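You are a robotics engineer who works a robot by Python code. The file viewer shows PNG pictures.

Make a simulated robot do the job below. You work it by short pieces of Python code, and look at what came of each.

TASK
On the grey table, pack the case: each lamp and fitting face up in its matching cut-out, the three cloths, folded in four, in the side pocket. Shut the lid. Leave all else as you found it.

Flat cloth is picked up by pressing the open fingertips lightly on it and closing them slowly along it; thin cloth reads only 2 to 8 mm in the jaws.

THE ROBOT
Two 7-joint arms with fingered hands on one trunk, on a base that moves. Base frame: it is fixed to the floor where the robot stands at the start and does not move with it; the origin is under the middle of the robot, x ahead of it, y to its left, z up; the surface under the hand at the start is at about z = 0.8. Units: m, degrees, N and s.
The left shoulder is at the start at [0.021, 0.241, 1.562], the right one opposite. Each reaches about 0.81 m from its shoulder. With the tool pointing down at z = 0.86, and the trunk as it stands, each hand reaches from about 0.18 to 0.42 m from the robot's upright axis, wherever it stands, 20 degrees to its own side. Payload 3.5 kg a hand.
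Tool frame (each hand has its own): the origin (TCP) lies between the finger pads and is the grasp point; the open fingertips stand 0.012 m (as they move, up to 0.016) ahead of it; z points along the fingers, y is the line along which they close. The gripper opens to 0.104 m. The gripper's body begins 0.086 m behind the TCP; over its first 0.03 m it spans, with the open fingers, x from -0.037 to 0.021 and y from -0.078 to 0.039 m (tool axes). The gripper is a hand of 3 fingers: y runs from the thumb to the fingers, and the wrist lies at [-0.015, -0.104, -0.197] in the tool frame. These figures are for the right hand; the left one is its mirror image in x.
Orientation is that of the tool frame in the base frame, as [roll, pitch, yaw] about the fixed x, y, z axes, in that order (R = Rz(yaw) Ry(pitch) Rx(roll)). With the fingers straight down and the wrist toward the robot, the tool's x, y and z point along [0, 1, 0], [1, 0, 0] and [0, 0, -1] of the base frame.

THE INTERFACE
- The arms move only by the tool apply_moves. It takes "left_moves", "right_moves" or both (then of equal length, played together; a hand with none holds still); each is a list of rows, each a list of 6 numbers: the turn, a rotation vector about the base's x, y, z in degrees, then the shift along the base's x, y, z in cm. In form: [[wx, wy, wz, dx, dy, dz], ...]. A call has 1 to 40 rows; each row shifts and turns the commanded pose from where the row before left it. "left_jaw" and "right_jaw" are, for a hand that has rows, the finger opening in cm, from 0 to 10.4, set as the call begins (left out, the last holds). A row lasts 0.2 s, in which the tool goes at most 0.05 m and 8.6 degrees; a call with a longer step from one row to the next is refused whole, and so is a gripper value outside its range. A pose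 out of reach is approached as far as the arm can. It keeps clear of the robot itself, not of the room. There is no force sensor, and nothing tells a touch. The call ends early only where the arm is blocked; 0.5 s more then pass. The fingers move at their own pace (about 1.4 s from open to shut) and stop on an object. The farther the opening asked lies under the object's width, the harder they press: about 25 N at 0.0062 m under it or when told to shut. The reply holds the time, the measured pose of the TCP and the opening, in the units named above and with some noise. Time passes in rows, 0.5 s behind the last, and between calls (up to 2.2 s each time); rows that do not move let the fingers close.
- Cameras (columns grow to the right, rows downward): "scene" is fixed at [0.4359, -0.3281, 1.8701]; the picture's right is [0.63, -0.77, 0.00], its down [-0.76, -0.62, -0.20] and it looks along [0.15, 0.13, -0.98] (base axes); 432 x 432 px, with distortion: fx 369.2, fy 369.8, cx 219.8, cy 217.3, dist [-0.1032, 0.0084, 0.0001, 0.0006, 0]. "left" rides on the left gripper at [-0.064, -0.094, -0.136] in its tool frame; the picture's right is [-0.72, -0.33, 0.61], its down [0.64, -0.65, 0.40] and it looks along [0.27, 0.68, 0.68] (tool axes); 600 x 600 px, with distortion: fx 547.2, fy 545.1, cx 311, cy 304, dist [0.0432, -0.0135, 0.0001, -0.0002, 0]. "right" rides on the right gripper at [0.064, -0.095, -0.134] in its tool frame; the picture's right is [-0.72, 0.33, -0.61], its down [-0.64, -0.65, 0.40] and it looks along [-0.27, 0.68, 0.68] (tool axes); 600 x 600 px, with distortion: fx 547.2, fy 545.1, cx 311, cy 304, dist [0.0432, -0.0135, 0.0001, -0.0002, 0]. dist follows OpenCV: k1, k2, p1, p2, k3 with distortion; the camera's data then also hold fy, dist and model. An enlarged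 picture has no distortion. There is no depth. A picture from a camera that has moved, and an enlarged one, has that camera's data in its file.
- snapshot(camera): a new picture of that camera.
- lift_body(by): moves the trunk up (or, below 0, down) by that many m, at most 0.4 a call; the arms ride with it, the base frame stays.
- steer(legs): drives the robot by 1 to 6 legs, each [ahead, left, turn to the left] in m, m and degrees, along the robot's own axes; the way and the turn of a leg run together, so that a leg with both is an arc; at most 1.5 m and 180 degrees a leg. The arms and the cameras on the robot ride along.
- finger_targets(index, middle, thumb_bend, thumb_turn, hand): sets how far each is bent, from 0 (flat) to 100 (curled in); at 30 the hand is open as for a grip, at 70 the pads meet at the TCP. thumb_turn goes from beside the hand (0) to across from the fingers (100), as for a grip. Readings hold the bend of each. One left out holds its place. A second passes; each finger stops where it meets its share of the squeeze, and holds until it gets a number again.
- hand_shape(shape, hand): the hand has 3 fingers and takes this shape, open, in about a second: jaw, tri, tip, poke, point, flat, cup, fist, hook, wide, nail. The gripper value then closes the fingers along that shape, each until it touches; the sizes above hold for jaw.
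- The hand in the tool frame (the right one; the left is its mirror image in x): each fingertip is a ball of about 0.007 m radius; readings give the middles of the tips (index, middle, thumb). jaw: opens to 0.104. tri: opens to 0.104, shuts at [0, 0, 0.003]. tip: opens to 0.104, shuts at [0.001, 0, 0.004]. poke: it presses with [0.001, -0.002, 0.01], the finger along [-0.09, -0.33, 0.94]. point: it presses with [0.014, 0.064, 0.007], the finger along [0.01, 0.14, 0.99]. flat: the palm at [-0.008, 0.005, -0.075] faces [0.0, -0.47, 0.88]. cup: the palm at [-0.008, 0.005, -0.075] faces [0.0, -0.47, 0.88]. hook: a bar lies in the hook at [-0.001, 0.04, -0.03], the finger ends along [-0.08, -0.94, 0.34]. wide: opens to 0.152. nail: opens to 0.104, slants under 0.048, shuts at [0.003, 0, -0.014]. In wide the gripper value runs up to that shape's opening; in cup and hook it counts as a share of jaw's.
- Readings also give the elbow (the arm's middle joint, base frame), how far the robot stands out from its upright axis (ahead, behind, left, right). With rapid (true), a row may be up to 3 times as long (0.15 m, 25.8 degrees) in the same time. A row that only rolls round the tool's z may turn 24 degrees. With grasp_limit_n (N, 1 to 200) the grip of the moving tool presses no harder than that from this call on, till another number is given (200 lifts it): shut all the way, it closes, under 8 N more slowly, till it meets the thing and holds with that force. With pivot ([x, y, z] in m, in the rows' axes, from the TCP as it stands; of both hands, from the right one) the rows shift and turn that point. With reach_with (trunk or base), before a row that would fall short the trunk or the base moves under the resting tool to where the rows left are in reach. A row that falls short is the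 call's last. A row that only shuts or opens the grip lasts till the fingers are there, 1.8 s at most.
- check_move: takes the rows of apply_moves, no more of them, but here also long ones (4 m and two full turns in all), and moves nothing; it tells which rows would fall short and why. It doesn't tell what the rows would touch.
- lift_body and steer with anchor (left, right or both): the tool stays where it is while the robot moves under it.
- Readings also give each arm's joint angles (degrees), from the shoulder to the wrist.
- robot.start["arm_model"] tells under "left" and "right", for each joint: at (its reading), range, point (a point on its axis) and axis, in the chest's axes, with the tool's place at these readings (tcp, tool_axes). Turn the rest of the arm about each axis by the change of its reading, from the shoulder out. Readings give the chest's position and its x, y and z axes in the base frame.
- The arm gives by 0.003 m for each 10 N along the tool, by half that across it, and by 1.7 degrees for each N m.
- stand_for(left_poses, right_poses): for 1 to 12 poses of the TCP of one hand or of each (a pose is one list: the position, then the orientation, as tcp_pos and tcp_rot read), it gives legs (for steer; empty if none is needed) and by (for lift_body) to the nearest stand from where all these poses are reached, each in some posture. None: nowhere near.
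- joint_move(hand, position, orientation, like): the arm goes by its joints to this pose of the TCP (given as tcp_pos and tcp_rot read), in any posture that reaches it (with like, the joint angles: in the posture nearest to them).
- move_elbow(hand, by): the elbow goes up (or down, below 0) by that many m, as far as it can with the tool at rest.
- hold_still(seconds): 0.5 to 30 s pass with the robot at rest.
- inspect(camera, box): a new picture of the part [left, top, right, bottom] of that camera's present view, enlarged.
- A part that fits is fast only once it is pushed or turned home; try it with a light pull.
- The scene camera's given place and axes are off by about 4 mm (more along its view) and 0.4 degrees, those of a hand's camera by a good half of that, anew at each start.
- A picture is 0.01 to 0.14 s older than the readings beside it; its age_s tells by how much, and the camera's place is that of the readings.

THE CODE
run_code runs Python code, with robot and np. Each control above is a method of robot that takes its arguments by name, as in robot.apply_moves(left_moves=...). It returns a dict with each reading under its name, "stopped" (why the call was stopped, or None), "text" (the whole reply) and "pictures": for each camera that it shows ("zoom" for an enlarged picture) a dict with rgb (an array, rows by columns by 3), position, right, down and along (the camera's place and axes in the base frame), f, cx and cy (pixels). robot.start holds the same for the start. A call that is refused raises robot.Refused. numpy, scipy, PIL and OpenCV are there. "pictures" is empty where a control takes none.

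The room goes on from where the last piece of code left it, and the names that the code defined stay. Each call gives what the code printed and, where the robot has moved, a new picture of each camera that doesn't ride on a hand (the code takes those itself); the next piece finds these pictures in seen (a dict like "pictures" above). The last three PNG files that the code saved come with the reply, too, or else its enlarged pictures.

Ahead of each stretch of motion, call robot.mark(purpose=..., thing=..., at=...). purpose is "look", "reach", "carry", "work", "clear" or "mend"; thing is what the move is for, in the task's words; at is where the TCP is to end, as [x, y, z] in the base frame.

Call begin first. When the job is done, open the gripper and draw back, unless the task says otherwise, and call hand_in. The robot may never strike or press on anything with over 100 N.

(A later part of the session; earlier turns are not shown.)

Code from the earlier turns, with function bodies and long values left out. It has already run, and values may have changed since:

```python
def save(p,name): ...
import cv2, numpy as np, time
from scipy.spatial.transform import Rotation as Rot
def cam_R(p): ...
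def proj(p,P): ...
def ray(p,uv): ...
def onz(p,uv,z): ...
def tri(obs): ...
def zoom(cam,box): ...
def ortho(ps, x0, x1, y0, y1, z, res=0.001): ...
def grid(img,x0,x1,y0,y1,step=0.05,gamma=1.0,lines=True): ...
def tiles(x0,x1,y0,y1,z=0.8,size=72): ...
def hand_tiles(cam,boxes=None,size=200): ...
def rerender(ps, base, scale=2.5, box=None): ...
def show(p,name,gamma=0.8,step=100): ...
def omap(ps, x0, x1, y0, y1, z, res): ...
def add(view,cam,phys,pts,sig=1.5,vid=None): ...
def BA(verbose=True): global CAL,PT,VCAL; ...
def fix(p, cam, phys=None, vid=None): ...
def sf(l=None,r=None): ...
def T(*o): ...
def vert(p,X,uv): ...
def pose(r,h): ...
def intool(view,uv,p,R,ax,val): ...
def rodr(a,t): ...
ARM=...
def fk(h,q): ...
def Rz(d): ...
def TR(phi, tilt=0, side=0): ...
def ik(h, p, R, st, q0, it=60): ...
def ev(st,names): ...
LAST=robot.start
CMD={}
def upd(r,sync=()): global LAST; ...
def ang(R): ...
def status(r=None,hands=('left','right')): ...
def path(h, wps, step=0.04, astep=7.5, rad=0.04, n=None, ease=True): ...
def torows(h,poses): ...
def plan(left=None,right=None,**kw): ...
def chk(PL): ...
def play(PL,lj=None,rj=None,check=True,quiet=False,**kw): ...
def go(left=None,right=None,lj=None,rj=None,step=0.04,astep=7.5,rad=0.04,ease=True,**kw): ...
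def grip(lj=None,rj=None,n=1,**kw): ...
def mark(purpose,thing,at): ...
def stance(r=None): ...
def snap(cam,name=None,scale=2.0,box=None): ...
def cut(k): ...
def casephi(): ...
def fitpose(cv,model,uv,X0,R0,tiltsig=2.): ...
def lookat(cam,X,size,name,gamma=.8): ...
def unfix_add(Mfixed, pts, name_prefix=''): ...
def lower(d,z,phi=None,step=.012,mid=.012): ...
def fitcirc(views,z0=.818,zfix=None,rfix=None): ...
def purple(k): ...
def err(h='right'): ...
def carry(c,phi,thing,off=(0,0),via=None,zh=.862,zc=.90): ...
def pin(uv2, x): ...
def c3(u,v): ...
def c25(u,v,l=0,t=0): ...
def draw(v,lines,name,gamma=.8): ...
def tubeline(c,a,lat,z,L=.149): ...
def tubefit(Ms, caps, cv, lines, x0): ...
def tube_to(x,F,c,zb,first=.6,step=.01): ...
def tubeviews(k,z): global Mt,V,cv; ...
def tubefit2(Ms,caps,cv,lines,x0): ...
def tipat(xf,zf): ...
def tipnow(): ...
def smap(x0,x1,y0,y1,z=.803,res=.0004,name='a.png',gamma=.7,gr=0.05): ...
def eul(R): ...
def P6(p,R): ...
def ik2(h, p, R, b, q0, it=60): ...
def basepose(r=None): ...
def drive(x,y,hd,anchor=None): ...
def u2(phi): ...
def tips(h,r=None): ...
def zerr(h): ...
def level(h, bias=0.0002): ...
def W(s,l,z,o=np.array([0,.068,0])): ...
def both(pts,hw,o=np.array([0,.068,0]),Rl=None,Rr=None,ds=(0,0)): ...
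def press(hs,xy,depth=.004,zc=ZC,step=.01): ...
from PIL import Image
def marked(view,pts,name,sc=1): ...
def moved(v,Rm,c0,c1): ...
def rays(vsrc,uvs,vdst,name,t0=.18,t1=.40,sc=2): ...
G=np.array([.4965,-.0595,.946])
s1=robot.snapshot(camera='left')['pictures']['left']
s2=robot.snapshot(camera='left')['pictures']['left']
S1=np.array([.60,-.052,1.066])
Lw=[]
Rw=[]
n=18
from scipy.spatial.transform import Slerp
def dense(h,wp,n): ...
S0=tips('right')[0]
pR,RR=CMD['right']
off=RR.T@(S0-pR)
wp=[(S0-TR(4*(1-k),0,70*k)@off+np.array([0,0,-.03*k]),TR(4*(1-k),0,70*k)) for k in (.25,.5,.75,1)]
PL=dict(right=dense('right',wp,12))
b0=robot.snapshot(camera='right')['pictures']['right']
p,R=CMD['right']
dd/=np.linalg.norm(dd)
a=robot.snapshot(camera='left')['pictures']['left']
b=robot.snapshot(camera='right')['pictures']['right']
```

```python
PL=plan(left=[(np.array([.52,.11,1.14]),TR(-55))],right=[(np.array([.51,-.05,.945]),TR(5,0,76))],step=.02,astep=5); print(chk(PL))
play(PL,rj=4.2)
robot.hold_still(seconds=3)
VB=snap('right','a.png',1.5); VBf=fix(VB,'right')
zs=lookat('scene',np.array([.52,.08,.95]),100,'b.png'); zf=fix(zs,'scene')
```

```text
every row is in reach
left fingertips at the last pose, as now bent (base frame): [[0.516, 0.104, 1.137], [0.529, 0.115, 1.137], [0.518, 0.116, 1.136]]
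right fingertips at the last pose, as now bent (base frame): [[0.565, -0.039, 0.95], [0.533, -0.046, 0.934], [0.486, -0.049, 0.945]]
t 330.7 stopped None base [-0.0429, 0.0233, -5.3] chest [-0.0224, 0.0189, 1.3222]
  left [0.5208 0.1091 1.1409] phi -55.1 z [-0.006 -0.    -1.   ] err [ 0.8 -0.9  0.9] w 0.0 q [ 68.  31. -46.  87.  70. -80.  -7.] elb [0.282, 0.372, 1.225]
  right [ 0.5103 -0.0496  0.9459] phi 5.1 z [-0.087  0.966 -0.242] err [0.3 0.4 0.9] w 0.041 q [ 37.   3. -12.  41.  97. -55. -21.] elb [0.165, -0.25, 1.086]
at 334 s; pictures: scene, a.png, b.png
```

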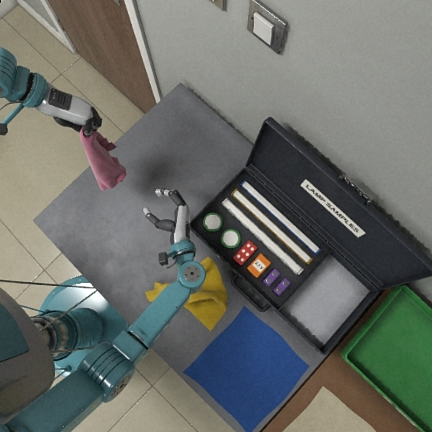

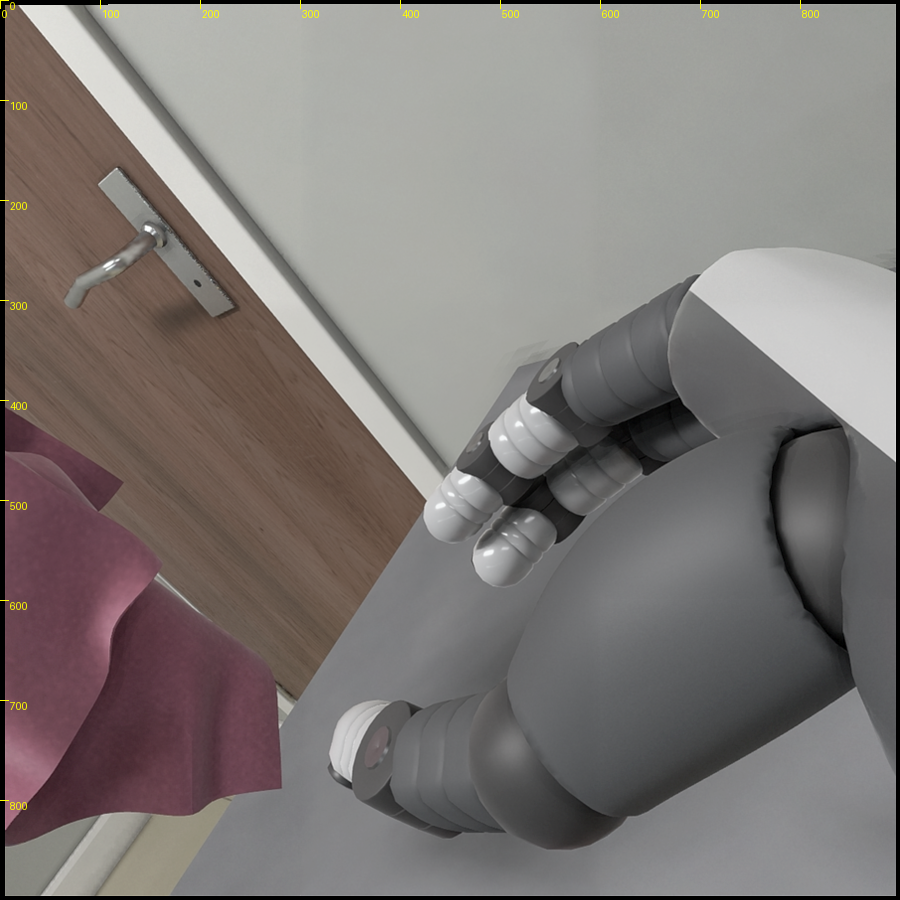

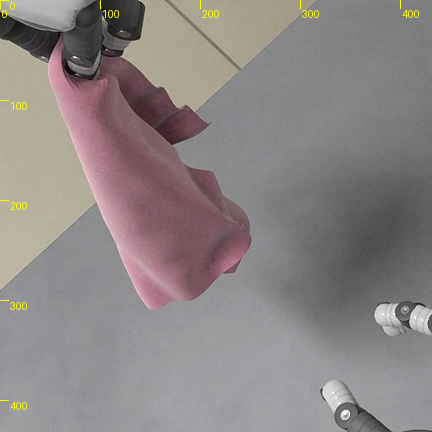

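```python
zs=lookat('scene',np.array([.53,.08,.92]),60,'c.png'); zf=fix(zs,'scene')
VB=robot.inspect(camera='right',box=[0,260,300,560])['pictures']['zoom']; VBf=fix(VB,'right'); show(VB,'b.png')
print(T((VBf,(165,124)),(zf,(300,50))))
rays(VBf,[(215,236),(165,124),(376,530),(150,330),(70,105)],zf,'a.png',.22,.42)
```

```text
(array([0.5716, 0.0861, 0.977 ]), array([21.5, 21.5]))
at 334 s; pictures: c.png, b.png, a.png
```

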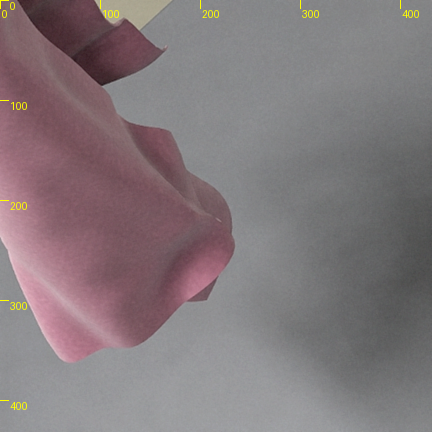

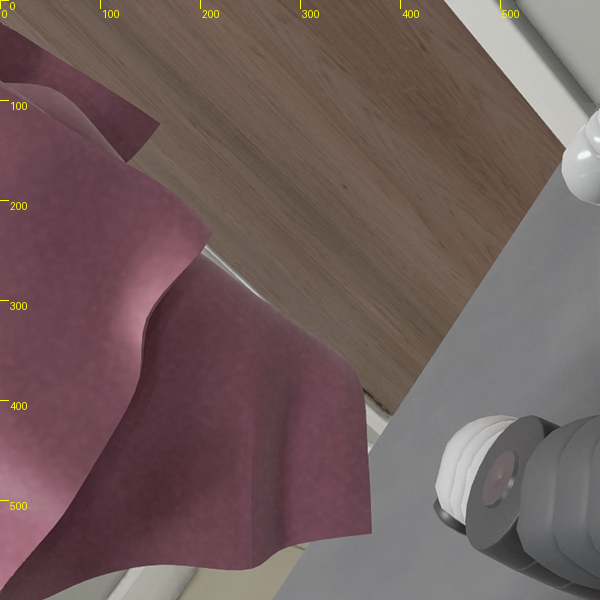

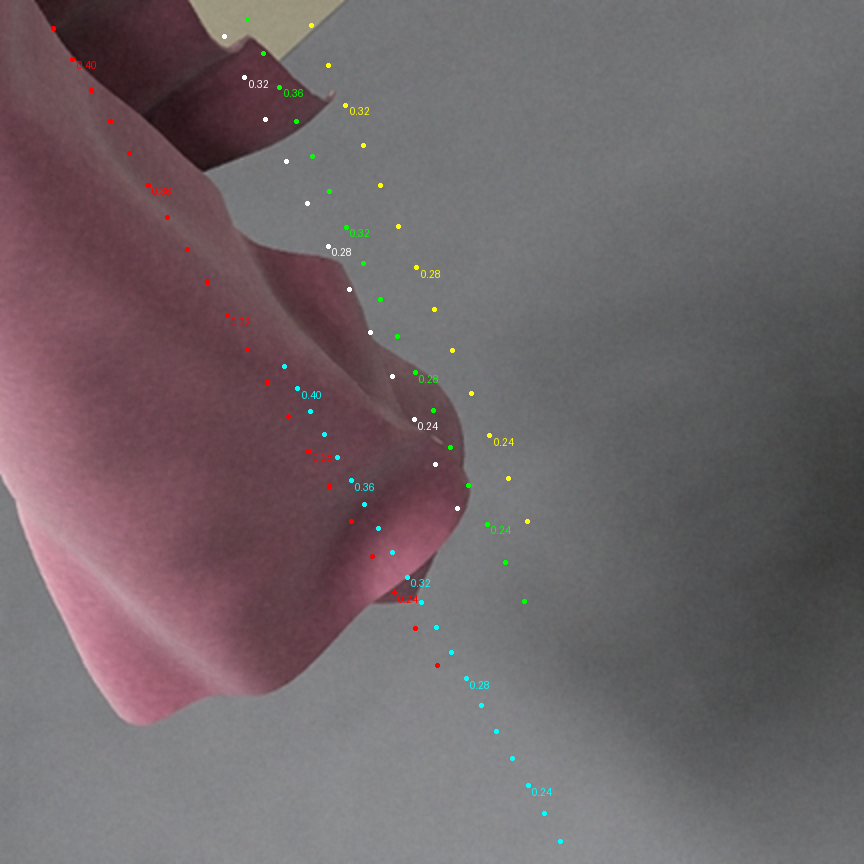

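```python
def along(v,uv,t):
    X=onz(v,uv,.5); dd=(X-v['position']); dd/=np.linalg.norm(dd)
    if dd@v['along']<0: dd=-dd
    return v['position']+dd*t
S_=along(VBf,(212,234),.256); E2=along(VBf,(147,325),.243); E1=along(VBf,(125,160),.268); print(S_,E2,E1)
pl=CMD['left'][0]
PL=plan(left=[(np.array([.52,.09,1.14]),TR(-110))],right=[(np.array([.535,-.035,.95]),TR(20,0,76))],step=.02,astep=5); print(chk(PL))
pl2=np.array([.52,.09,1.14]); print([ (pl2+Rz(-55)@(q-pl)).round(3) for q in (S_,E2,E1)])
```

```text
[0.5233 0.0557 0.9635] [0.4985 0.0502 0.9639] [0.5291 0.0725 0.9841]
every row is in reach
left fingertips at the last pose, as now bent (base frame): [[0.514, 0.091, 1.137], [0.53, 0.086, 1.137], [0.525, 0.095, 1.137]]
right fingertips at the last pose, as now bent (base frame): [[0.56, -0.02, 0.955], [0.561, -0.024, 0.938], [0.507, -0.042, 0.949]]
[array([0.477, 0.056, 0.964]), array([0.459, 0.073, 0.964]), array([0.495, 0.061, 0.984])]
at 334 s; pictures: scene
```

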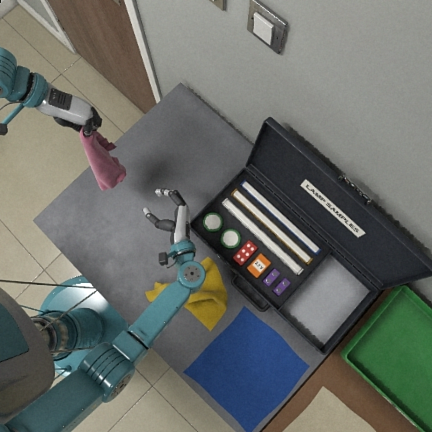

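```python
PL=plan(left=[(np.array([.53,.09,1.14]),TR(-110))],right=[(np.array([.515,-.02,.965]),TR(15,0,76))],step=.02,astep=5)
play(PL); robot.hold_still(seconds=3)
VB=robot.inspect(camera='right',box=[0,200,400,600])['pictures']['zoom']; VBf=fix(VB,'right'); show(VB,'b.png')
zs=lookat('scene',np.array([.51,.07,.95]),60,'c.png'); zf=fix(zs,'scene')
```

```text
t 338.9 stopped None base [-0.0429, 0.0233, -5.3] chest [-0.0227, 0.019, 1.3235]
  left [0.5308 0.0899 1.1406] phi -110.0 z [ 0.005  0.004 -1.   ] err [ 0.8 -0.1  0.6] w 0.0 q [  82.   12.  -48.   39.   89. -100.  -79.] elb [0.319, 0.27, 1.286]
  right [ 0.5123 -0.0193  0.9664] phi 14.6 z [-0.244  0.938 -0.245] err [-2.7  0.7  1.4] w 0.041 q [ 57.  -5.  42.   6.  47. -68. -38.] elb [0.233, -0.238, 1.163]
at 342 s; pictures: scene, b.png, c.png
```

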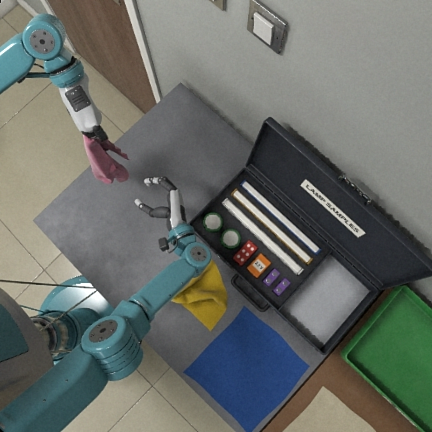

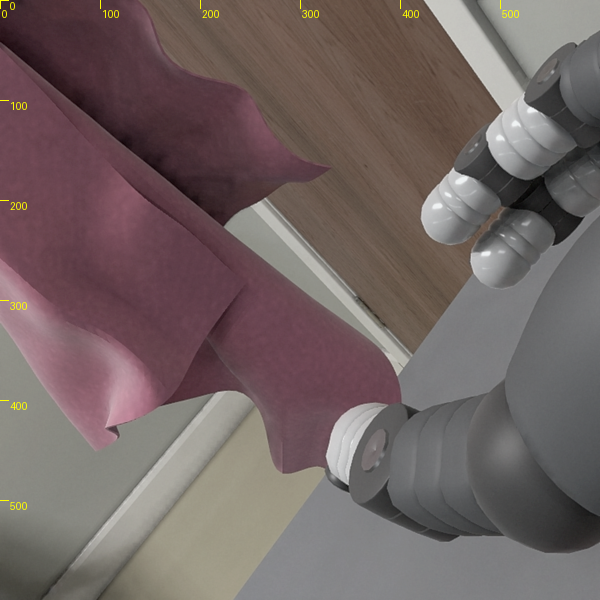

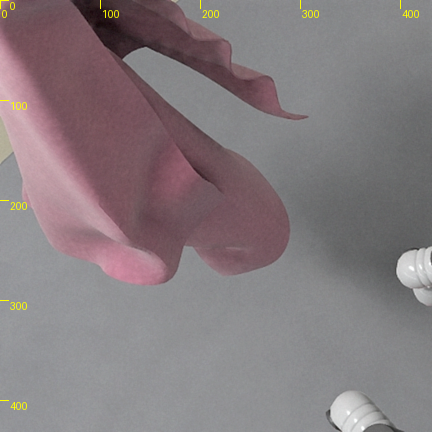

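```python
for a_,b_ in [((244,287),(222,192)),((332,168),(308,117)),((165,403),(165,281)),((108,428),(100,262)),((140,195),(178,148)),((210,335),(190,235)),((398,385),(287,215)),((283,470),(230,274))]:
    X,e=T((VBf,a_),(zf,b_)); print(a_,X,e,np.linalg.norm(X-pose(LAST,'left')[0]).round(3))
rays(VBf,[(244,287),(140,195),(165,403),(210,335),(398,385)],zf,'a.png',.18,.36)
```

```text
(244, 287) [0.516  0.0692 0.9664] [0.4 0.4] 0.176
(332, 168) [0.5576 0.0614 0.9727] [0.1 0.1] 0.172
(165, 403) [0.478  0.0624 0.9656] [0.2 0.2] 0.185
(108, 428) [0.4676 0.0871 0.9631] [0.5 0.5] 0.188
(140, 195) [0.5153 0.0755 1.0048] [0.1 0.1] 0.137
(210, 335) [0.4978 0.0667 0.9663] [1.2 1.2] 0.179
(398, 385) [0.5305 0.0723 0.8998] [1.2 1.2] 0.241
(283, 470) [0.4914 0.0644 0.9224] [6.4 6.4] 0.223
at 342 s; pictures: a.png
```

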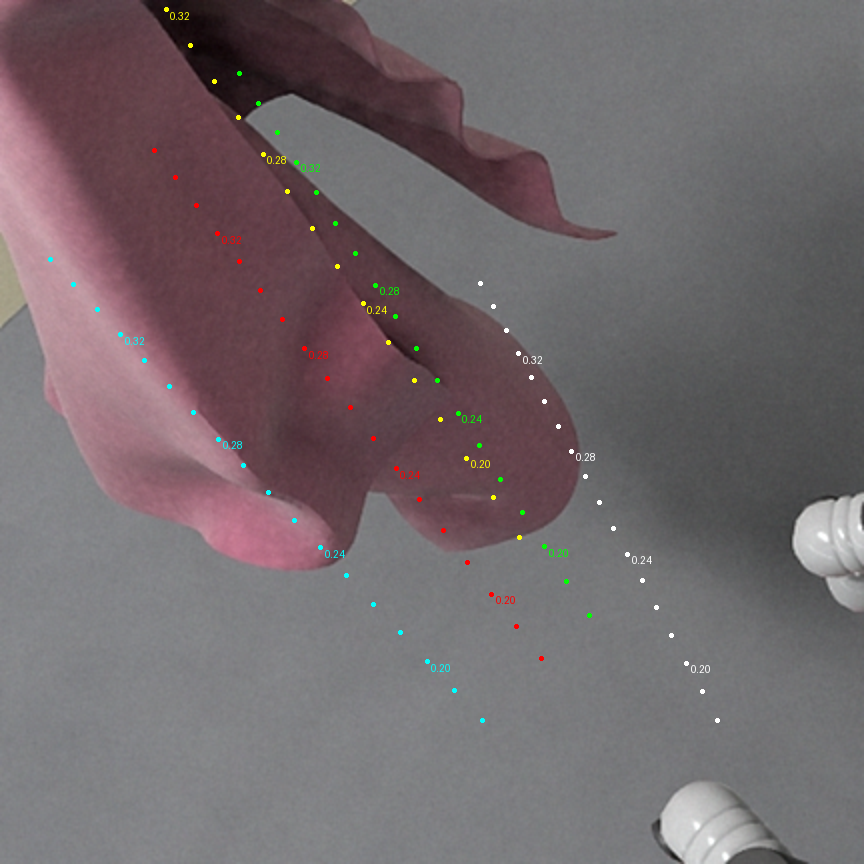

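```python
for a_,b_ in [((332,168),(308,117)),((285,184),(255,115)),((240,205),(165,55)),((228,220),(147,47)),((275,145),(280,108)),((250,95),(270,77)),((185,72),(232,62))]:
    X,e=T((VBf,a_),(zf,b_)); print(a_,X,e)
rays(VBf,[(285,184),(240,205),(228,220),(275,145),(250,95)],zf,'a.png',.22,.38)
for phi in (0,10,20):
    Rg=TR(phi,0,76); print(phi,chk(plan(right=[(np.array([.55,.08,.985]),Rg)])))
```

```text
(332, 168) [0.5576 0.0614 0.9727] [0.1 0.1]
(285, 184) [0.5468 0.0749 0.976 ] [1.7 1.7]
(240, 205) [0.5461 0.1204 0.9668] [3.7 3.7]
(228, 220) [0.5436 0.1304 0.9627] [2.6 2.6]
(275, 145) [0.5509 0.0647 0.9895] [0.6 0.6]
(250, 95) [0.5562 0.0684 1.0043] [0.3 0.3]
(185, 72) [0.5493 0.0753 1.0204] [0.1 0.1]
0 right hand would fall short: row 3 (row 3: the arm would meet the robot's body; short by 0.009 m and 1.0 degrees; another posture of the arm reaches the last pose; with reach_with the robot looks for a place from which the rows are in reach)
right fingertips at the last pose, as now bent (base frame): [[0.578, 0.086, 0.99], [0.578, 0.082, 0.974], [0.521, 0.084, 0.984]]
10 right hand would fall short: row 1, 3 (row 1: the arm is stretched; short by 0.017 m and 1.0 degrees; the last pose is in reach with the trunk moved by -0.1 m; with reach_with the robot looks for a place from which the rows are in reach)
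right fingertips at the last pose, as now bent (base frame): [[0.577, 0.091, 0.99], [0.577, 0.087, 0.974], [0.521, 0.078, 0.984]]
20 right hand would fall short: row 1, 2, 3, 4 (row 1: the arm is stretched; short by 0.017 m and 1.0 degrees; the last pose is in reach with the trunk moved by -0.15 m; with reach_with the robot looks for a place from which the rows are in reach)
right fingertips at the last pose, as now bent (base frame): [[0.574, 0.095, 0.99], [0.576, 0.091, 0.974], [0.522, 0.073, 0.984]]
at 342 s; pictures: scene, a.png
```

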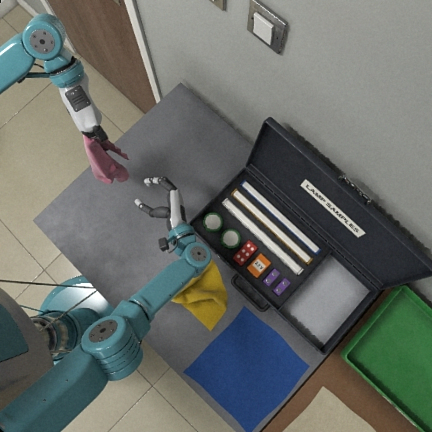

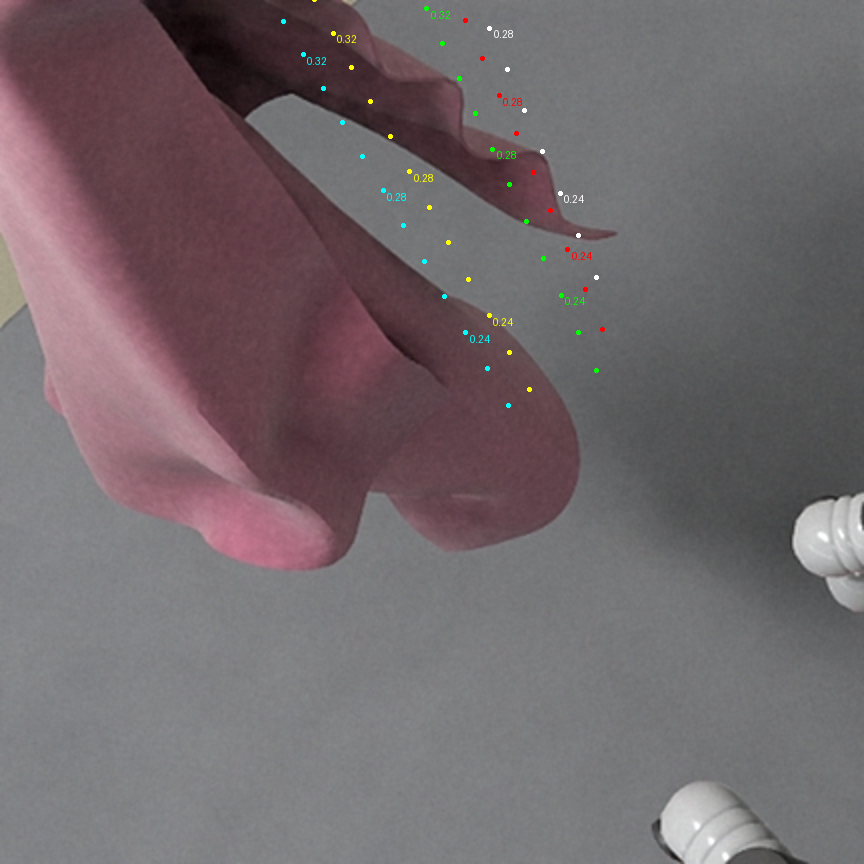

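```python
Rg=TR(0,0,76); G=np.array([.521,.027,.992])
PL=plan(left=[(np.array([.495,.035,1.14]),None)],right=[(G-Rg[:,2]*.06,Rg)],step=.012,astep=4); print(chk(PL))
play(PL,rj=2.4); robot.hold_still(seconds=2)
VB=robot.inspect(camera='right',box=[0,200,400,600])['pictures']['zoom']; VBf=fix(VB,'right'); show(VB,'b.png')
zs=lookat('scene',np.array([.51,.02,.97]),60,'c.png'); zf=fix(zs,'scene'); print(chk(plan(right=[(G,None)])))
```

```text
right hand would fall short: row 5 (row 5: the arm would meet the robot's body; short by 0.006 m and 2.0 degrees; another posture of the arm reaches the last pose; with reach_with the robot looks for a place from which the rows are in reach)
left fingertips at the last pose, as now bent (base frame): [[0.489, 0.036, 1.137], [0.505, 0.03, 1.136], [0.501, 0.039, 1.137]]
right fingertips at the last pose, as now bent (base frame): [[0.549, -0.025, 1.011], [0.549, -0.029, 0.995], [0.492, -0.027, 1.006]]
Traceback (most recent call last):
  File "code140", line 3, in <module>
    play(PL,rj=2.4); robot.hold_still(seconds=2)
    ~~~~^^^^^^^^^^^
  File "code11", line 57, in play
    if 'fall short' in t and 'would fall short' in t: raise RuntimeError(t)
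                                                      ^^^^^^^^^^^^^^^^^^^^^
RuntimeError: right hand would fall short: row 5 (row 5: the arm would meet the robot's body; short by 0.006 m and 2.0 degrees; another posture of the arm reaches the last pose; with reach_with the robot looks for a place from which the rows are in reach)
left fingertips at the last pose, as now bent (base frame): [[0.489, 0.036, 1.137], [0.505, 0.03, 1.136], [0.501, 0.039, 1.137]]
right fingertips at the last pose, as now bent (base frame): [[0.549, -0.025, 1.011], [0.549, -0.029, 0.995], [0.492, -0.027, 1.006]]
at 342 s; pictures: scene
```

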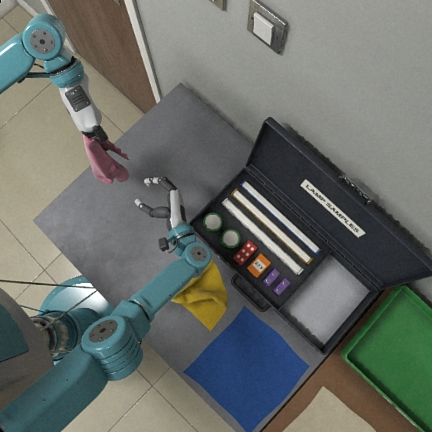

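```python
b=(-.0429,.0233,-5.3,1.3225)
Pp=G-Rg[:,2]*.07
q,e,m,pts=ik2('right',Pp,Rg,b,np.array([45,3,-15,45,97,-55,-21.])); print(q.round(),e,m)
print([k for k in LAST.keys()])
```

```text
[ 32.   8. -20.  64.  91. -45.   2.] 3.4727882898697156e-16 31.375052084428752
['stopped', 'text', 'time_s', 'left_tcp_pos', 'left_tcp_rot', 'left_grip_width', 'left_shape', 'left_bend', 'left_fingertips', 'left_joint angles', 'left_elbow', 'right_tcp_pos', 'right_tcp_rot', 'right_grip_width', 'right_shape', 'right_bend', 'right_fingertips', 'right_joint angles', 'right_elbow', "left joints allow a turn about the tool's z of", "right joints allow a turn about the tool's z of", 'trunk travel left (down, up)', 'robot x, y, heading', 'stands out', 'chest position', 'chest axes', 'pictures']
at 342 s; pictures: none, as the robot has not moved
```

```python
def chestRT():
    A=np.array(LAST['chest axes']); return np.array(LAST['chest position']),A.T
c,Rc=chestRT(); q0=np.array(LAST['right_joint angles'])
for k in np.linspace(0,1,6):
    t,Rt,pts,_=fk('right',q0+(q-q0)*k); print((c+Rc@t).round(3),(Rc@Rt)[:,2].round(2))
print(P6(Pp,Rg),LAST['trunk travel left (down, up)'])
```

```text
[ 0.512 -0.019  0.967] [-0.25  0.94 -0.25]
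[ 0.546 -0.088  0.943] [-0.08  0.94 -0.34]
[ 0.568 -0.13   0.947] [ 0.04  0.92 -0.4 ]
[ 0.575 -0.135  0.967] [ 0.1   0.91 -0.4 ]
[ 0.562 -0.102  0.992] [ 0.09  0.93 -0.35]
[ 0.522 -0.041  1.013] [-0.    0.97 -0.24]
[0.521, -0.04092070083931976, 1.0089345326919767, 180.0, -76.00000000000001, 90.0] [-0.417, 0.337]
at 342 s; pictures: none, as the robot has not moved
```

```python
pp=P6(Pp,Rg)
r=upd(robot.joint_move(hand='right',position=pp[:3],orientation=pp[3:],like=q.tolist()),('right',)); status()
CMD['right']=(Pp,Rg) if np.linalg.norm(pose(r,'right')[0]-Pp)<.004 else CMD['right']
play(plan(left=[(np.array([.495,.035,1.14]),None)],right=[(Pp,Rg)],step=.01),rj=2.4); robot.hold_still(seconds=2)
VB=robot.inspect(camera='right',box=[0,200,400,600])['pictures']['zoom']; VBf=fix(VB,'right'); show(VB,'b.png')
zs=lookat('scene',np.array([.51,.02,.97]),60,'c.png'); zf=fix(zs,'scene'); print(chk(plan(right=[(G,None)])))
```

```text
t 344.5 stopped None base [-0.0429, 0.0233, -5.3] chest [-0.0224, 0.0191, 1.3224]
  left [0.531  0.0901 1.1405] phi -109.9 z [ 0.004  0.002 -1.   ] err [1.  0.1 0.5] w 0.0 q [  82.   12.  -48.   39.   89. -100.  -79.] elb [0.319, 0.27, 1.285]
  right [ 0.5208 -0.0403  1.0088] phi -0.2 z [ 0.003  0.97  -0.242] err [0. 0. 0.] w 0.041 q [ 32.  10. -23.  65.  93. -42.   3.] elb [0.141, -0.277, 1.073]
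t 346.7 stopped None base [-0.0429, 0.0233, -5.3] chest [-0.0225, 0.0189, 1.3225]
  left [0.4964 0.0348 1.1406] phi -109.9 z [-0. -0. -1.] err [ 1.4 -0.2  0.6] w 0.0 q [ 78.  11. -48.  54.  88. -97. -66.] elb [0.315, 0.266, 1.26]
  right [ 0.5211 -0.0408  1.0089] phi -0.2 z [ 0.003  0.97  -0.242] err [ 0.1  0.1 -0. ] w 0.025 q [ 32.  10. -23.  64.  93. -42.   3.] elb [0.141, -0.277, 1.073]
every row is in reach
right fingertips at the last pose, as now bent (base frame): [[0.54, 0.032, 0.996], [0.54, 0.028, 0.98], [0.501, 0.03, 0.991]]
at 349 s; pictures: scene, b.png, c.png
```

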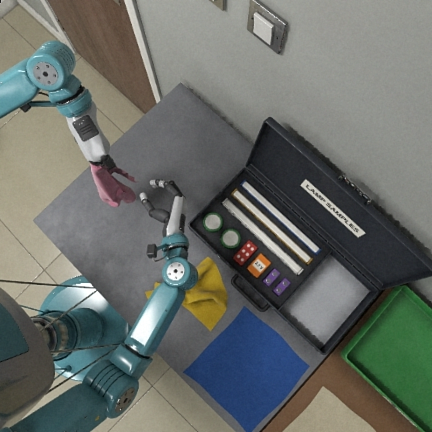

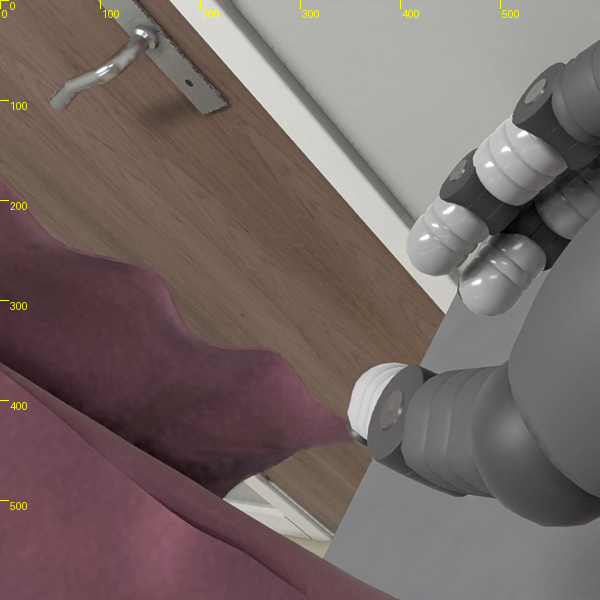

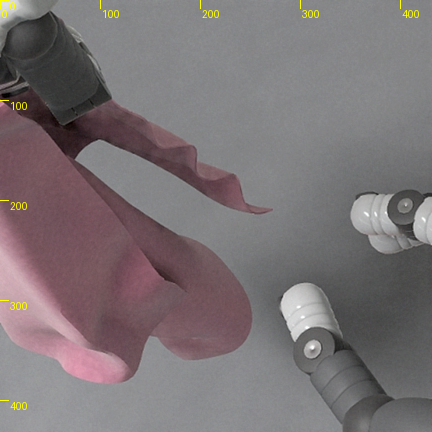

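```python
for a_,b_ in [((278,352),(236,176)),((195,340),(197,160)),((150,268),(195,147)),((300,448),(225,207))]:
    X,e=T((VBf,a_),(zf,b_)); print(a_,X,e)
X=T((VBf,(278,352)),(zf,(236,176)))[0]
G=np.array([X[0]-.001,X[1]+.011,X[2]-.012]); print(G)
```

```text
(278, 352) [0.5218 0.0119 1.0071] [0. 0.]
(195, 340) [0.5152 0.0205 1.0229] [1. 1.]
(150, 268) [0.5168 0.0148 1.0445] [0.1 0.1]
(300, 448) [0.5116 0.017  0.9841] [1.6 1.6]
[0.5208 0.0229 0.9951]
at 349 s; pictures: none, as the robot has not moved
```

```python
G=np.array([.520,.023,.995])
go(right=[(G,None)],step=.015)
s1=robot.snapshot(camera='right')['pictures']['right']
grip(rj=0,n=3,grasp_limit_n=15)
s2=robot.snapshot(camera='right')['pictures']['right']
Image.fromarray(np.hstack([s1['rgb'],s2['rgb']])).save('b.png')
zs=lookat('scene',np.array([.51,.02,.97]),60,'c.png')
b=(-.0429,.0233,-5.3,1.3225)
for f in (30,45,60):
  for nm,s,z in (('hi',.13,1.06),('low',-.15,.86),('end',.04,.82)):
    C=np.array([.47,.04,0])+u2(f)*s+[0,0,z]
    out=[]
    for h,sg,ph,q0 in (('left',1,-110,[60,20,-48,60,88,-70,-60]),('right',-1,f,[45,15,-60,70,40,-55,0])):
        q,e,m,pts=ik2(h,C+u2(f+90)*.1*sg,TR(ph),b,np.array(q0,float)); out.append((round(e,3),round(m),q.round().astype(int).tolist()))
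    print(f,nm,out)
```

```text
t 350.6 stopped None base [-0.0429, 0.0233, -5.3] chest [-0.0225, 0.019, 1.3225]
  right [0.5197 0.0236 0.9954] phi -0.2 z [ 0.003  0.97  -0.242] err [-0.3  0.6  0.4] w 0.025 q [ 32.   2. -25.  61.  90. -37.   1.] elb [0.146, -0.238, 1.071]
t 352.6 stopped None base [-0.0429, 0.0233, -5.3] chest [-0.0225, 0.019, 1.3225]
  right [0.5196 0.0232 0.9954] phi -0.2 z [ 0.003  0.97  -0.242] err [-0.4  0.2  0.4] w 0.0 q [ 32.   2. -25.  61.  90. -37.   1.] elb [0.146, -0.238, 1.071]
30 hi [(np.float64(0.0), 21, [79, 25, -64, 38, 103, -94, -93]), (np.float64(0.021), 5, [84, -18, -65, 9, 68, -48, -12])]
30 low [(np.float64(0.0), 48, [36, 31, -64, 96, 73, -63, -58]), (np.float64(0.0), 46, [30, 32, -56, 98, 28, -53, 19])]
30 end [(np.float64(0.0), 31, [52, 16, -54, 33, 89, -74, -105]), (np.float64(0.021), 2, [60, -15, -85, 4, 92, -24, -28])]
45 hi [(np.float64(0.0), 25, [73, 37, -64, 62, 106, -90, -82]), (np.float64(0.053), 1, [83, -22, -60, 6, 71, -50, -30])]
45 low [(np.float64(0.0), 46, [39, 23, -67, 91, 71, -63, -54]), (np.float64(0.0), 53, [39, 30, -57, 82, 53, -47, -13])]
45 end [(np.float64(0.0), 43, [47, 22, -56, 50, 88, -72, -96]), (np.float64(0.071), 1, [58, -16, -71, 3, 93, -31, -54])]
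60 hi [(np.float64(0.0), 28, [68, 44, -61, 79, 106, -87, -74]), (np.float64(0.077), 0, [82, -23, -57, 5, 75, -54, -45])]
60 low [(np.float64(0.0), 38, [42, 15, -68, 82, 71, -62, -54]), (np.float64(0.0), 44, [49, 21, -57, 57, 76, -51, -49])]
60 end [(np.float64(0.0), 46, [43, 25, -57, 60, 86, -69, -89]), (np.float64(0.105), 0, [58, -19, -62, 2, 89, -38, -70])]
at 353 s; pictures: scene, b.png, c.png
```

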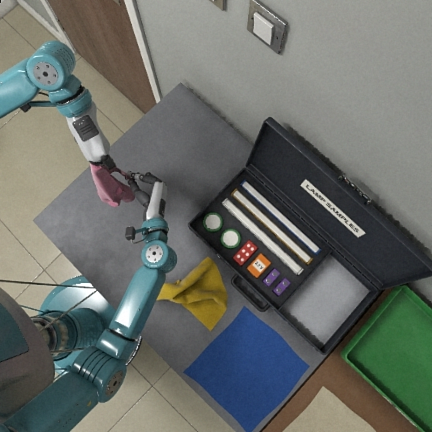

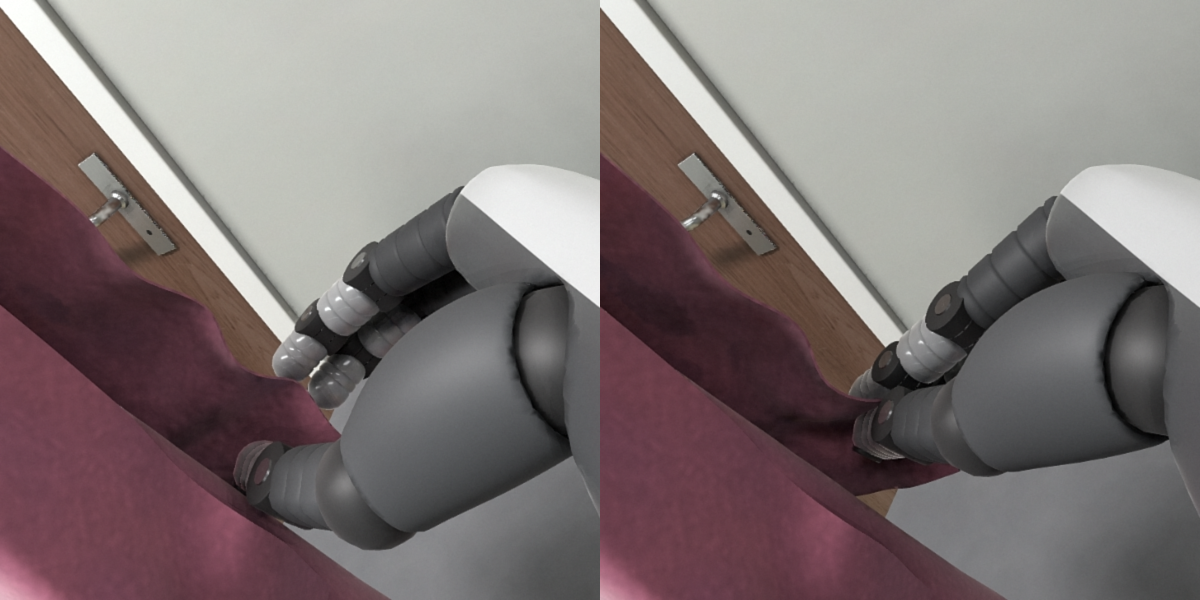

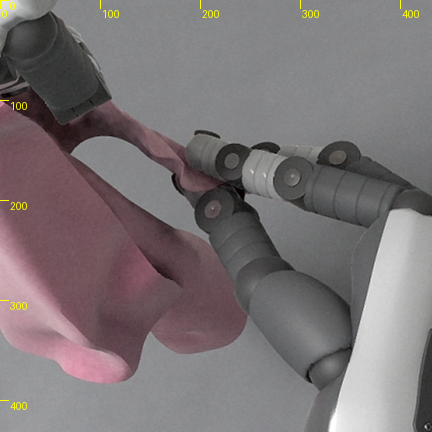

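```python
f=40.
for bx in (-.0429,.0,.04):
  b=(bx,.0233-(bx+.0429)*.09,-5.3,1.3225)
  for nm,s,z in (('hang',.03,1.08),('hi',.09,1.04),('low',-.15,.86),('end',.04,.82)):
    C=np.array([.44,.035,0])+u2(f)*s+[0,0,z]
    out=[]
    for h,sg,ph,q0 in (('left',1,-110,[60,20,-48,60,88,-70,-60]),('right',-1,f-10,[45,15,-60,70,40,-55,0])):
        q,e,m,pts=ik2(h,C+u2(f+90)*.095*sg,TR(ph),b,np.array(q0,float)); out.append((float(round(e,3)),round(m),q.round().astype(int).tolist()))
    print(bx,nm,out)
```

```text
-0.0429 hang [(0.0, 33, [67, 41, -60, 95, 102, -82, -57]), (0.0, 33, [68, 10, -58, 78, 45, -73, 20])]
-0.0429 hi [(0.0, 31, [66, 39, -60, 79, 102, -84, -72]), (0.0, 21, [71, -2, -61, 52, 47, -61, 12])]
-0.0429 low [(0.0, 46, [36, 26, -68, 98, 67, -62, -50]), (0.0, 45, [29, 34, -55, 99, 29, -52, 18])]
-0.0429 end [(0.0, 45, [44, 25, -56, 58, 87, -70, -91]), (0.0, 14, [55, -9, -62, 22, 49, -29, -7])]
0.0 hang [(0.0, 34, [62, 46, -58, 107, 101, -81, -51]), (0.0, 37, [65, 14, -60, 91, 44, -78, 27])]
0.0 hi [(0.0, 33, [61, 45, -58, 92, 101, -82, -66]), (0.0, 26, [66, 3, -61, 70, 41, -68, 21])]
0.0 low [(0.0, 38, [32, 29, -69, 106, 61, -61, -44]), (0.0, 36, [24, 37, -55, 108, 24, -54, 23])]
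0.0 end [(0.0, 48, [38, 31, -57, 73, 85, -67, -84]), (0.0, 25, [45, 2, -63, 52, 31, -40, 13])]
0.04 hang [(0.0, 27, [58, 50, -55, 117, 100, -79, -46]), (0.0, 34, [64, 17, -62, 102, 43, -81, 35])]
0.04 hi [(0.0, 35, [55, 50, -55, 104, 100, -80, -61]), (0.0, 30, [62, 7, -62, 83, 38, -73, 28])]
0.04 low [(0.0, 31, [27, 31, -71, 113, 55, -61, -39]), (0.0, 29, [18, 40, -56, 115, 18, -55, 28])]
0.04 end [(0.0, 51, [32, 36, -57, 84, 83, -64, -79]), (0.0, 30, [39, 7, -62, 66, 23, -46, 21])]
at 353 s; pictures: none, as the robot has not moved
```

```python
C0=np.array([.43,.03,0]); fd=u2(f); ed=u2(f+90)
L0=CMD['left'][0].copy(); Lp1=C0+fd*.06+ed*.094+[0,0,1.08]; Lw=[];Rw=[]
for k in np.linspace(0,1,7)[1:]:
    Lp=L0+(Lp1-L0)*k; th=np.radians(11+79*k); dist=.148+(.188-.148)*min(1,k*1.2); az=-26-24*min(1,k*2)
    Lw.append((Lp,TR(-110))); Rw.append((Lp+dist*(np.sin(th)*u2(az)-np.cos(th)*np.array([0,0,1.])),TR(30*k,0,76*(1-k))))
PL=dict(left=dense('left',Lw,18),right=dense('right',Rw,18)); print(chk(PL)); print([w[0].round(3) for w in Rw])
mark('mend','pink cloth',Rw[-1][0]); play(PL)
a=robot.snapshot(camera='left')['pictures']['left']; b=robot.snapshot(camera='right')['pictures']['right']
Image.fromarray(np.hstack([a['rgb'],b['rgb']])).save('b.png')
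z=lookat('scene',np.array([.48,.06,1.0]),150,'a.png')
```

```text
every row is in reach
left fingertips at the last pose, as now bent (base frame): [[0.41, 0.142, 1.077], [0.425, 0.135, 1.076], [0.421, 0.145, 1.077]]
right fingertips at the last pose, as now bent (base frame): [[0.535, 0.004, 1.076], [0.542, -0.014, 1.076], [0.532, -0.007, 1.076]]
[array([0.535, 0.017, 0.988]), array([0.542, 0.004, 0.99 ]), array([ 0.541, -0.014,  1.001]), array([ 0.546, -0.018,  1.02 ]), array([ 0.546, -0.017,  1.047]), array([ 0.536, -0.003,  1.08 ])]
t 357.4 stopped None base [-0.0429, 0.0233, -5.3] chest [-0.0224, 0.0191, 1.3219]
  left [0.422  0.132  1.0848] phi -110.0 z [ 0.025 -0.029 -0.999] err [ 6.5 -8.6  4.8] w 0.0 q [ 58.  34. -43.  90.  94. -93. -60.] elb [0.256, 0.391, 1.189]
  right [0.528  0.0095 1.0796] phi 30.7 z [-0.012  0.02  -1.   ] err [-8.4 12.9 -0.4] w 0.0 q [ 69.   6. -60.  73.  46. -71.  20.] elb [0.257, -0.254, 1.211]
time_s: 357.4
left_tcp_pos: [0.422, 0.132, 1.0848]
left_tcp_rot: [178.9, -1.9, -20.0]
left_grip_width: 0.0
left_shape: jaw
left_bend: [70.0, 70.0, 70.0, 100.0]
left_fingertips: [[-0.0068, 0.0001, 0.0032], [0.011, 0.004, 0.0055], [0.0049, -0.0049, 0.0043]]
left_joint angles: [58.1, 34.5, -43.2, 90.0, 93.5, -93.1, -60.3]
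left_elbow: [0.256, 0.391, 1.189]
right_tcp_pos: [0.528, 0.0095, 1.0796]
right_tcp_rot: [-180.0, -1.3, 120.7]
right_grip_width: 0.0
right_shape: jaw
right_bend: [68.0, 72.0, 70.0, 100.0]
right_fingertips: [[0.0083, 0.0043, 0.0037], [-0.0121, -0.0033, 0.0025], [0.0046, -0.0071, 0.0048]]
right_joint angles: [69.1, 6.0, -59.7, 72.9, 46.5, -71.4, 20.4]
right_elbow: [0.257, -0.254, 1.211]
left joints allow a turn about the tool's z of: [130.0, -200.0]
right joints allow a turn about the tool's z of: [80.0, -50.0]
trunk travel left (down, up): [-0.417, 0.337]
robot x, y, heading: [-0.0429, 0.0233, -5.3]
stands out: [0.62, 0.24, 0.47, 0.32]
chest position: [-0.0224, 0.0191, 1.3219]
chest axes: [[0.9946, -0.0886, -0.0536], [0.0887, 0.9961, -0.0001], [0.0534, -0.0046, 0.9986]]
Traceback (most recent call last):
  File "code148", line 7, in <module>
    mark('mend','pink cloth',Rw[-1][0]); play(PL)
                                         ~~~~^^^^
  File "code11", line 65, in play
    if bad: print(r['text']); raise RuntimeError('stopped')
                              ^^^^^^^^^^^^^^^^^^^^^^^^^^^^^
RuntimeError: stopped
at 358 s; pictures: scene
```

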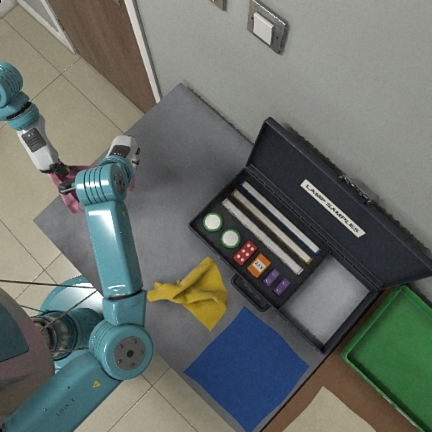

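```python
pl,Rl=CMD['left']; pr,Rr=CMD['right']
play(plan(left=[(pl-ed*.016,None)],right=[(pr+ed*.016,None)],step=.01),check=False)
a=robot.snapshot(camera='left')['pictures']['left']; b=robot.snapshot(camera='right')['pictures']['right']
Image.fromarray(np.hstack([a['rgb'],b['rgb']])).save('b.png')
z=lookat('scene',np.array([.46,.08,1.0]),130,'a.png')
```

```text
t 360.2 stopped None base [-0.0429, 0.0233, -5.3] chest [-0.0225, 0.0191, 1.3219]
  left [0.4272 0.1272 1.0817] phi -110.0 z [ 0.003 -0.008 -1.   ] err [ 1.4 -1.1  1.7] w 0.0 q [ 60.  32. -44.  87.  93. -94. -60.] elb [0.263, 0.38, 1.191]
  right [0.5247 0.0103 1.0795] phi 30.0 z [-0.001 -0.002 -1.   ] err [-1.4  1.5 -0.5] w 0.0 q [ 69.   6. -60.  74.  44. -73.  22.] elb [0.256, -0.2529, 1.21]
at 361 s; pictures: scene, b.png, a.png
```

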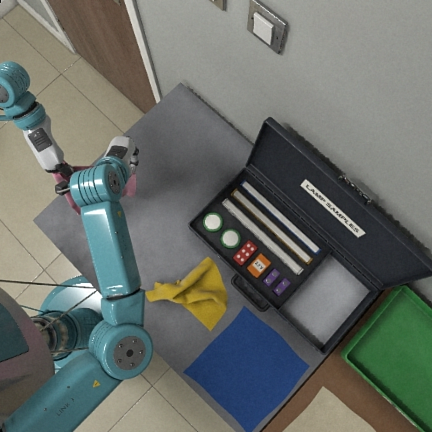

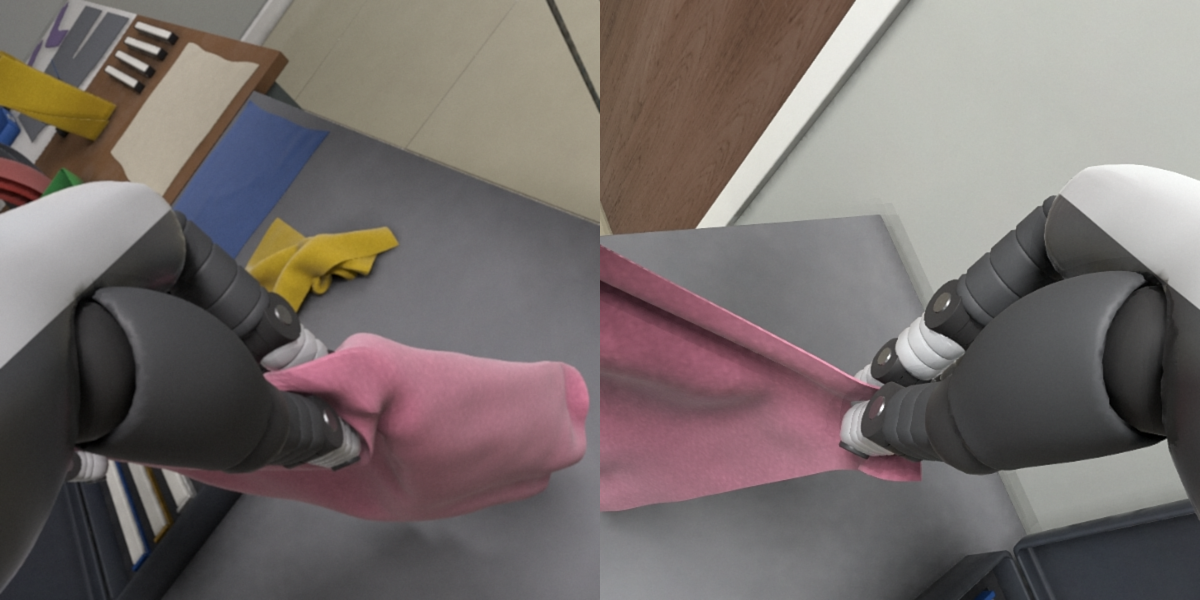

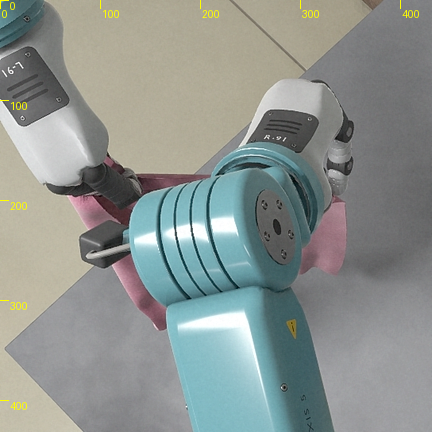

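```python
b=(-.0429,.0233,-5.3,1.3225); q0=np.array(LAST['left_joint angles']); print(ARM['left']['rng'])
for ph in (-110,-125,-140):
 for sd in (30,45,60):
  out=[]; q=q0
  for nm,s,z in (('hang',.06,1.08),('low',-.14,.87),('end',.04,.83)):
    C=C0+fd*s+[0,0,z]
    q,e,m,pts=ik2('left',C+ed*.08,TR(ph,0,sd),b,q); out.append((float(round(e,3)),round(m),q.round().astype(int).tolist()))
  print(ph,sd,out)
```

```text
[[ -66.  170.]
 [ -23.  147.]
 [-147.  147.]
 [   2.  144.]
 [-164.  164.]
 [-115.  115.]
 [-172.  172.]]
-110 30 [(0.0, 30, [45, 48, -40, 114, 83, -67, -68]), (0.0, 30, [17, 31, -60, 114, 35, -47, -55]), (0.0, 59, [34, 40, -63, 85, 85, -36, -97])]
-110 45 [(0.0, 22, [32, 51, -34, 122, 75, -54, -75]), (0.0, 30, [3, 29, -53, 114, 24, -35, -68]), (0.0, 54, [30, 43, -67, 88, 97, -17, -118])]
-110 60 [(0.0, 18, [20, 54, -30, 126, 70, -37, -85]), (0.0, 34, [-7, 27, -48, 110, 23, -17, -85]), (0.0, 58, [38, 45, -89, 85, 44, 15, -68])]
-125 30 [(0.0, 39, [49, 46, -42, 105, 95, -75, -87]), (0.0, 35, [23, 32, -62, 109, 56, -49, -77]), (0.0, 53, [33, 34, -54, 76, 92, -53, -119])]
-125 45 [(0.0, 32, [35, 48, -31, 112, 93, -64, -98]), (0.0, 33, [10, 32, -53, 111, 53, -38, -95]), (0.0, 33, [21, 34, -41, 79, 96, -48, -139])]
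-125 60 [(0.0, 29, [21, 48, -22, 115, 96, -53, -115]), (0.0, 37, [7, 36, -57, 107, 67, -17, -120]), (0.0, 8, [8, 21, -17, 75, 94, -57, -164])]
-140 30 [(0.0, 33, [56, 43, -48, 95, 105, -82, -104]), (0.0, 42, [32, 31, -66, 102, 73, -53, -97]), (0.0, 36, [38, 30, -54, 65, 96, -67, -136])]
-140 45 [(0.0, 38, [41, 44, -33, 101, 103, -77, -115]), (0.0, 40, [17, 33, -54, 104, 75, -47, -118]), (0.0, 19, [26, 28, -37, 67, 96, -68, -153])]
-140 60 [(0.0, 41, [27, 40, -19, 103, 104, -74, -130]), (0.0, 24, [3, 29, -41, 101, 86, -45, -148]), (0.009, 0, [18, 19, -16, 61, 93, -76, -172])]
at 361 s; pictures: none, as the robot has not moved
```

```python
def pair(s,z,hw,dl=0.0,Rl=None,Rr=None): 
    C=C0+fd*s+ed*dl+[0,0,z]; return (C+ed*hw,Rl),(C-ed*hw,Rr)
l_,r_=pair(.07,1.07,.078,0,TR(-125,0,50),TR(34))
PL=plan(left=[l_],right=[r_],step=.02,astep=5); print(chk(PL)); play(PL)
a=robot.snapshot(camera='left')['pictures']['left']; b=robot.snapshot(camera='right')['pictures']['right']
Image.fromarray(np.hstack([a['rgb'],b['rgb']])).save('b.png')
z=lookat('scene',np.array([.46,.08,1.0]),130,'a.png')
```

```text
every row is in reach
left fingertips at the last pose, as now bent (base frame): [[0.432, 0.135, 1.062], [0.441, 0.126, 1.075], [0.442, 0.136, 1.071]]
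right fingertips at the last pose, as now bent (base frame): [[0.532, 0.024, 1.066], [0.537, 0.004, 1.067], [0.526, 0.014, 1.065]]
t 364.0 stopped None base [-0.0429, 0.0233, -5.3] chest [-0.0225, 0.019, 1.3222]
  left [0.4341 0.1343 1.0702] phi -125.2 z [ 0.626 -0.443 -0.641] err [ 0.6 -0.4  0.2] w 0.0 q [  30.   48.  -28.  110.   94.  -61. -107.] elb [0.157, 0.458, 1.142]
  right [0.5332 0.0149 1.0698] phi 33.8 z [-0.003 -0.002 -1.   ] err [-0.6 -0.3 -0.2] w 0.0 q [ 69.   4. -60.  69.  47. -69.  16.] elb [0.257, -0.245, 1.211]
at 365 s; pictures: scene, b.png, a.png
```

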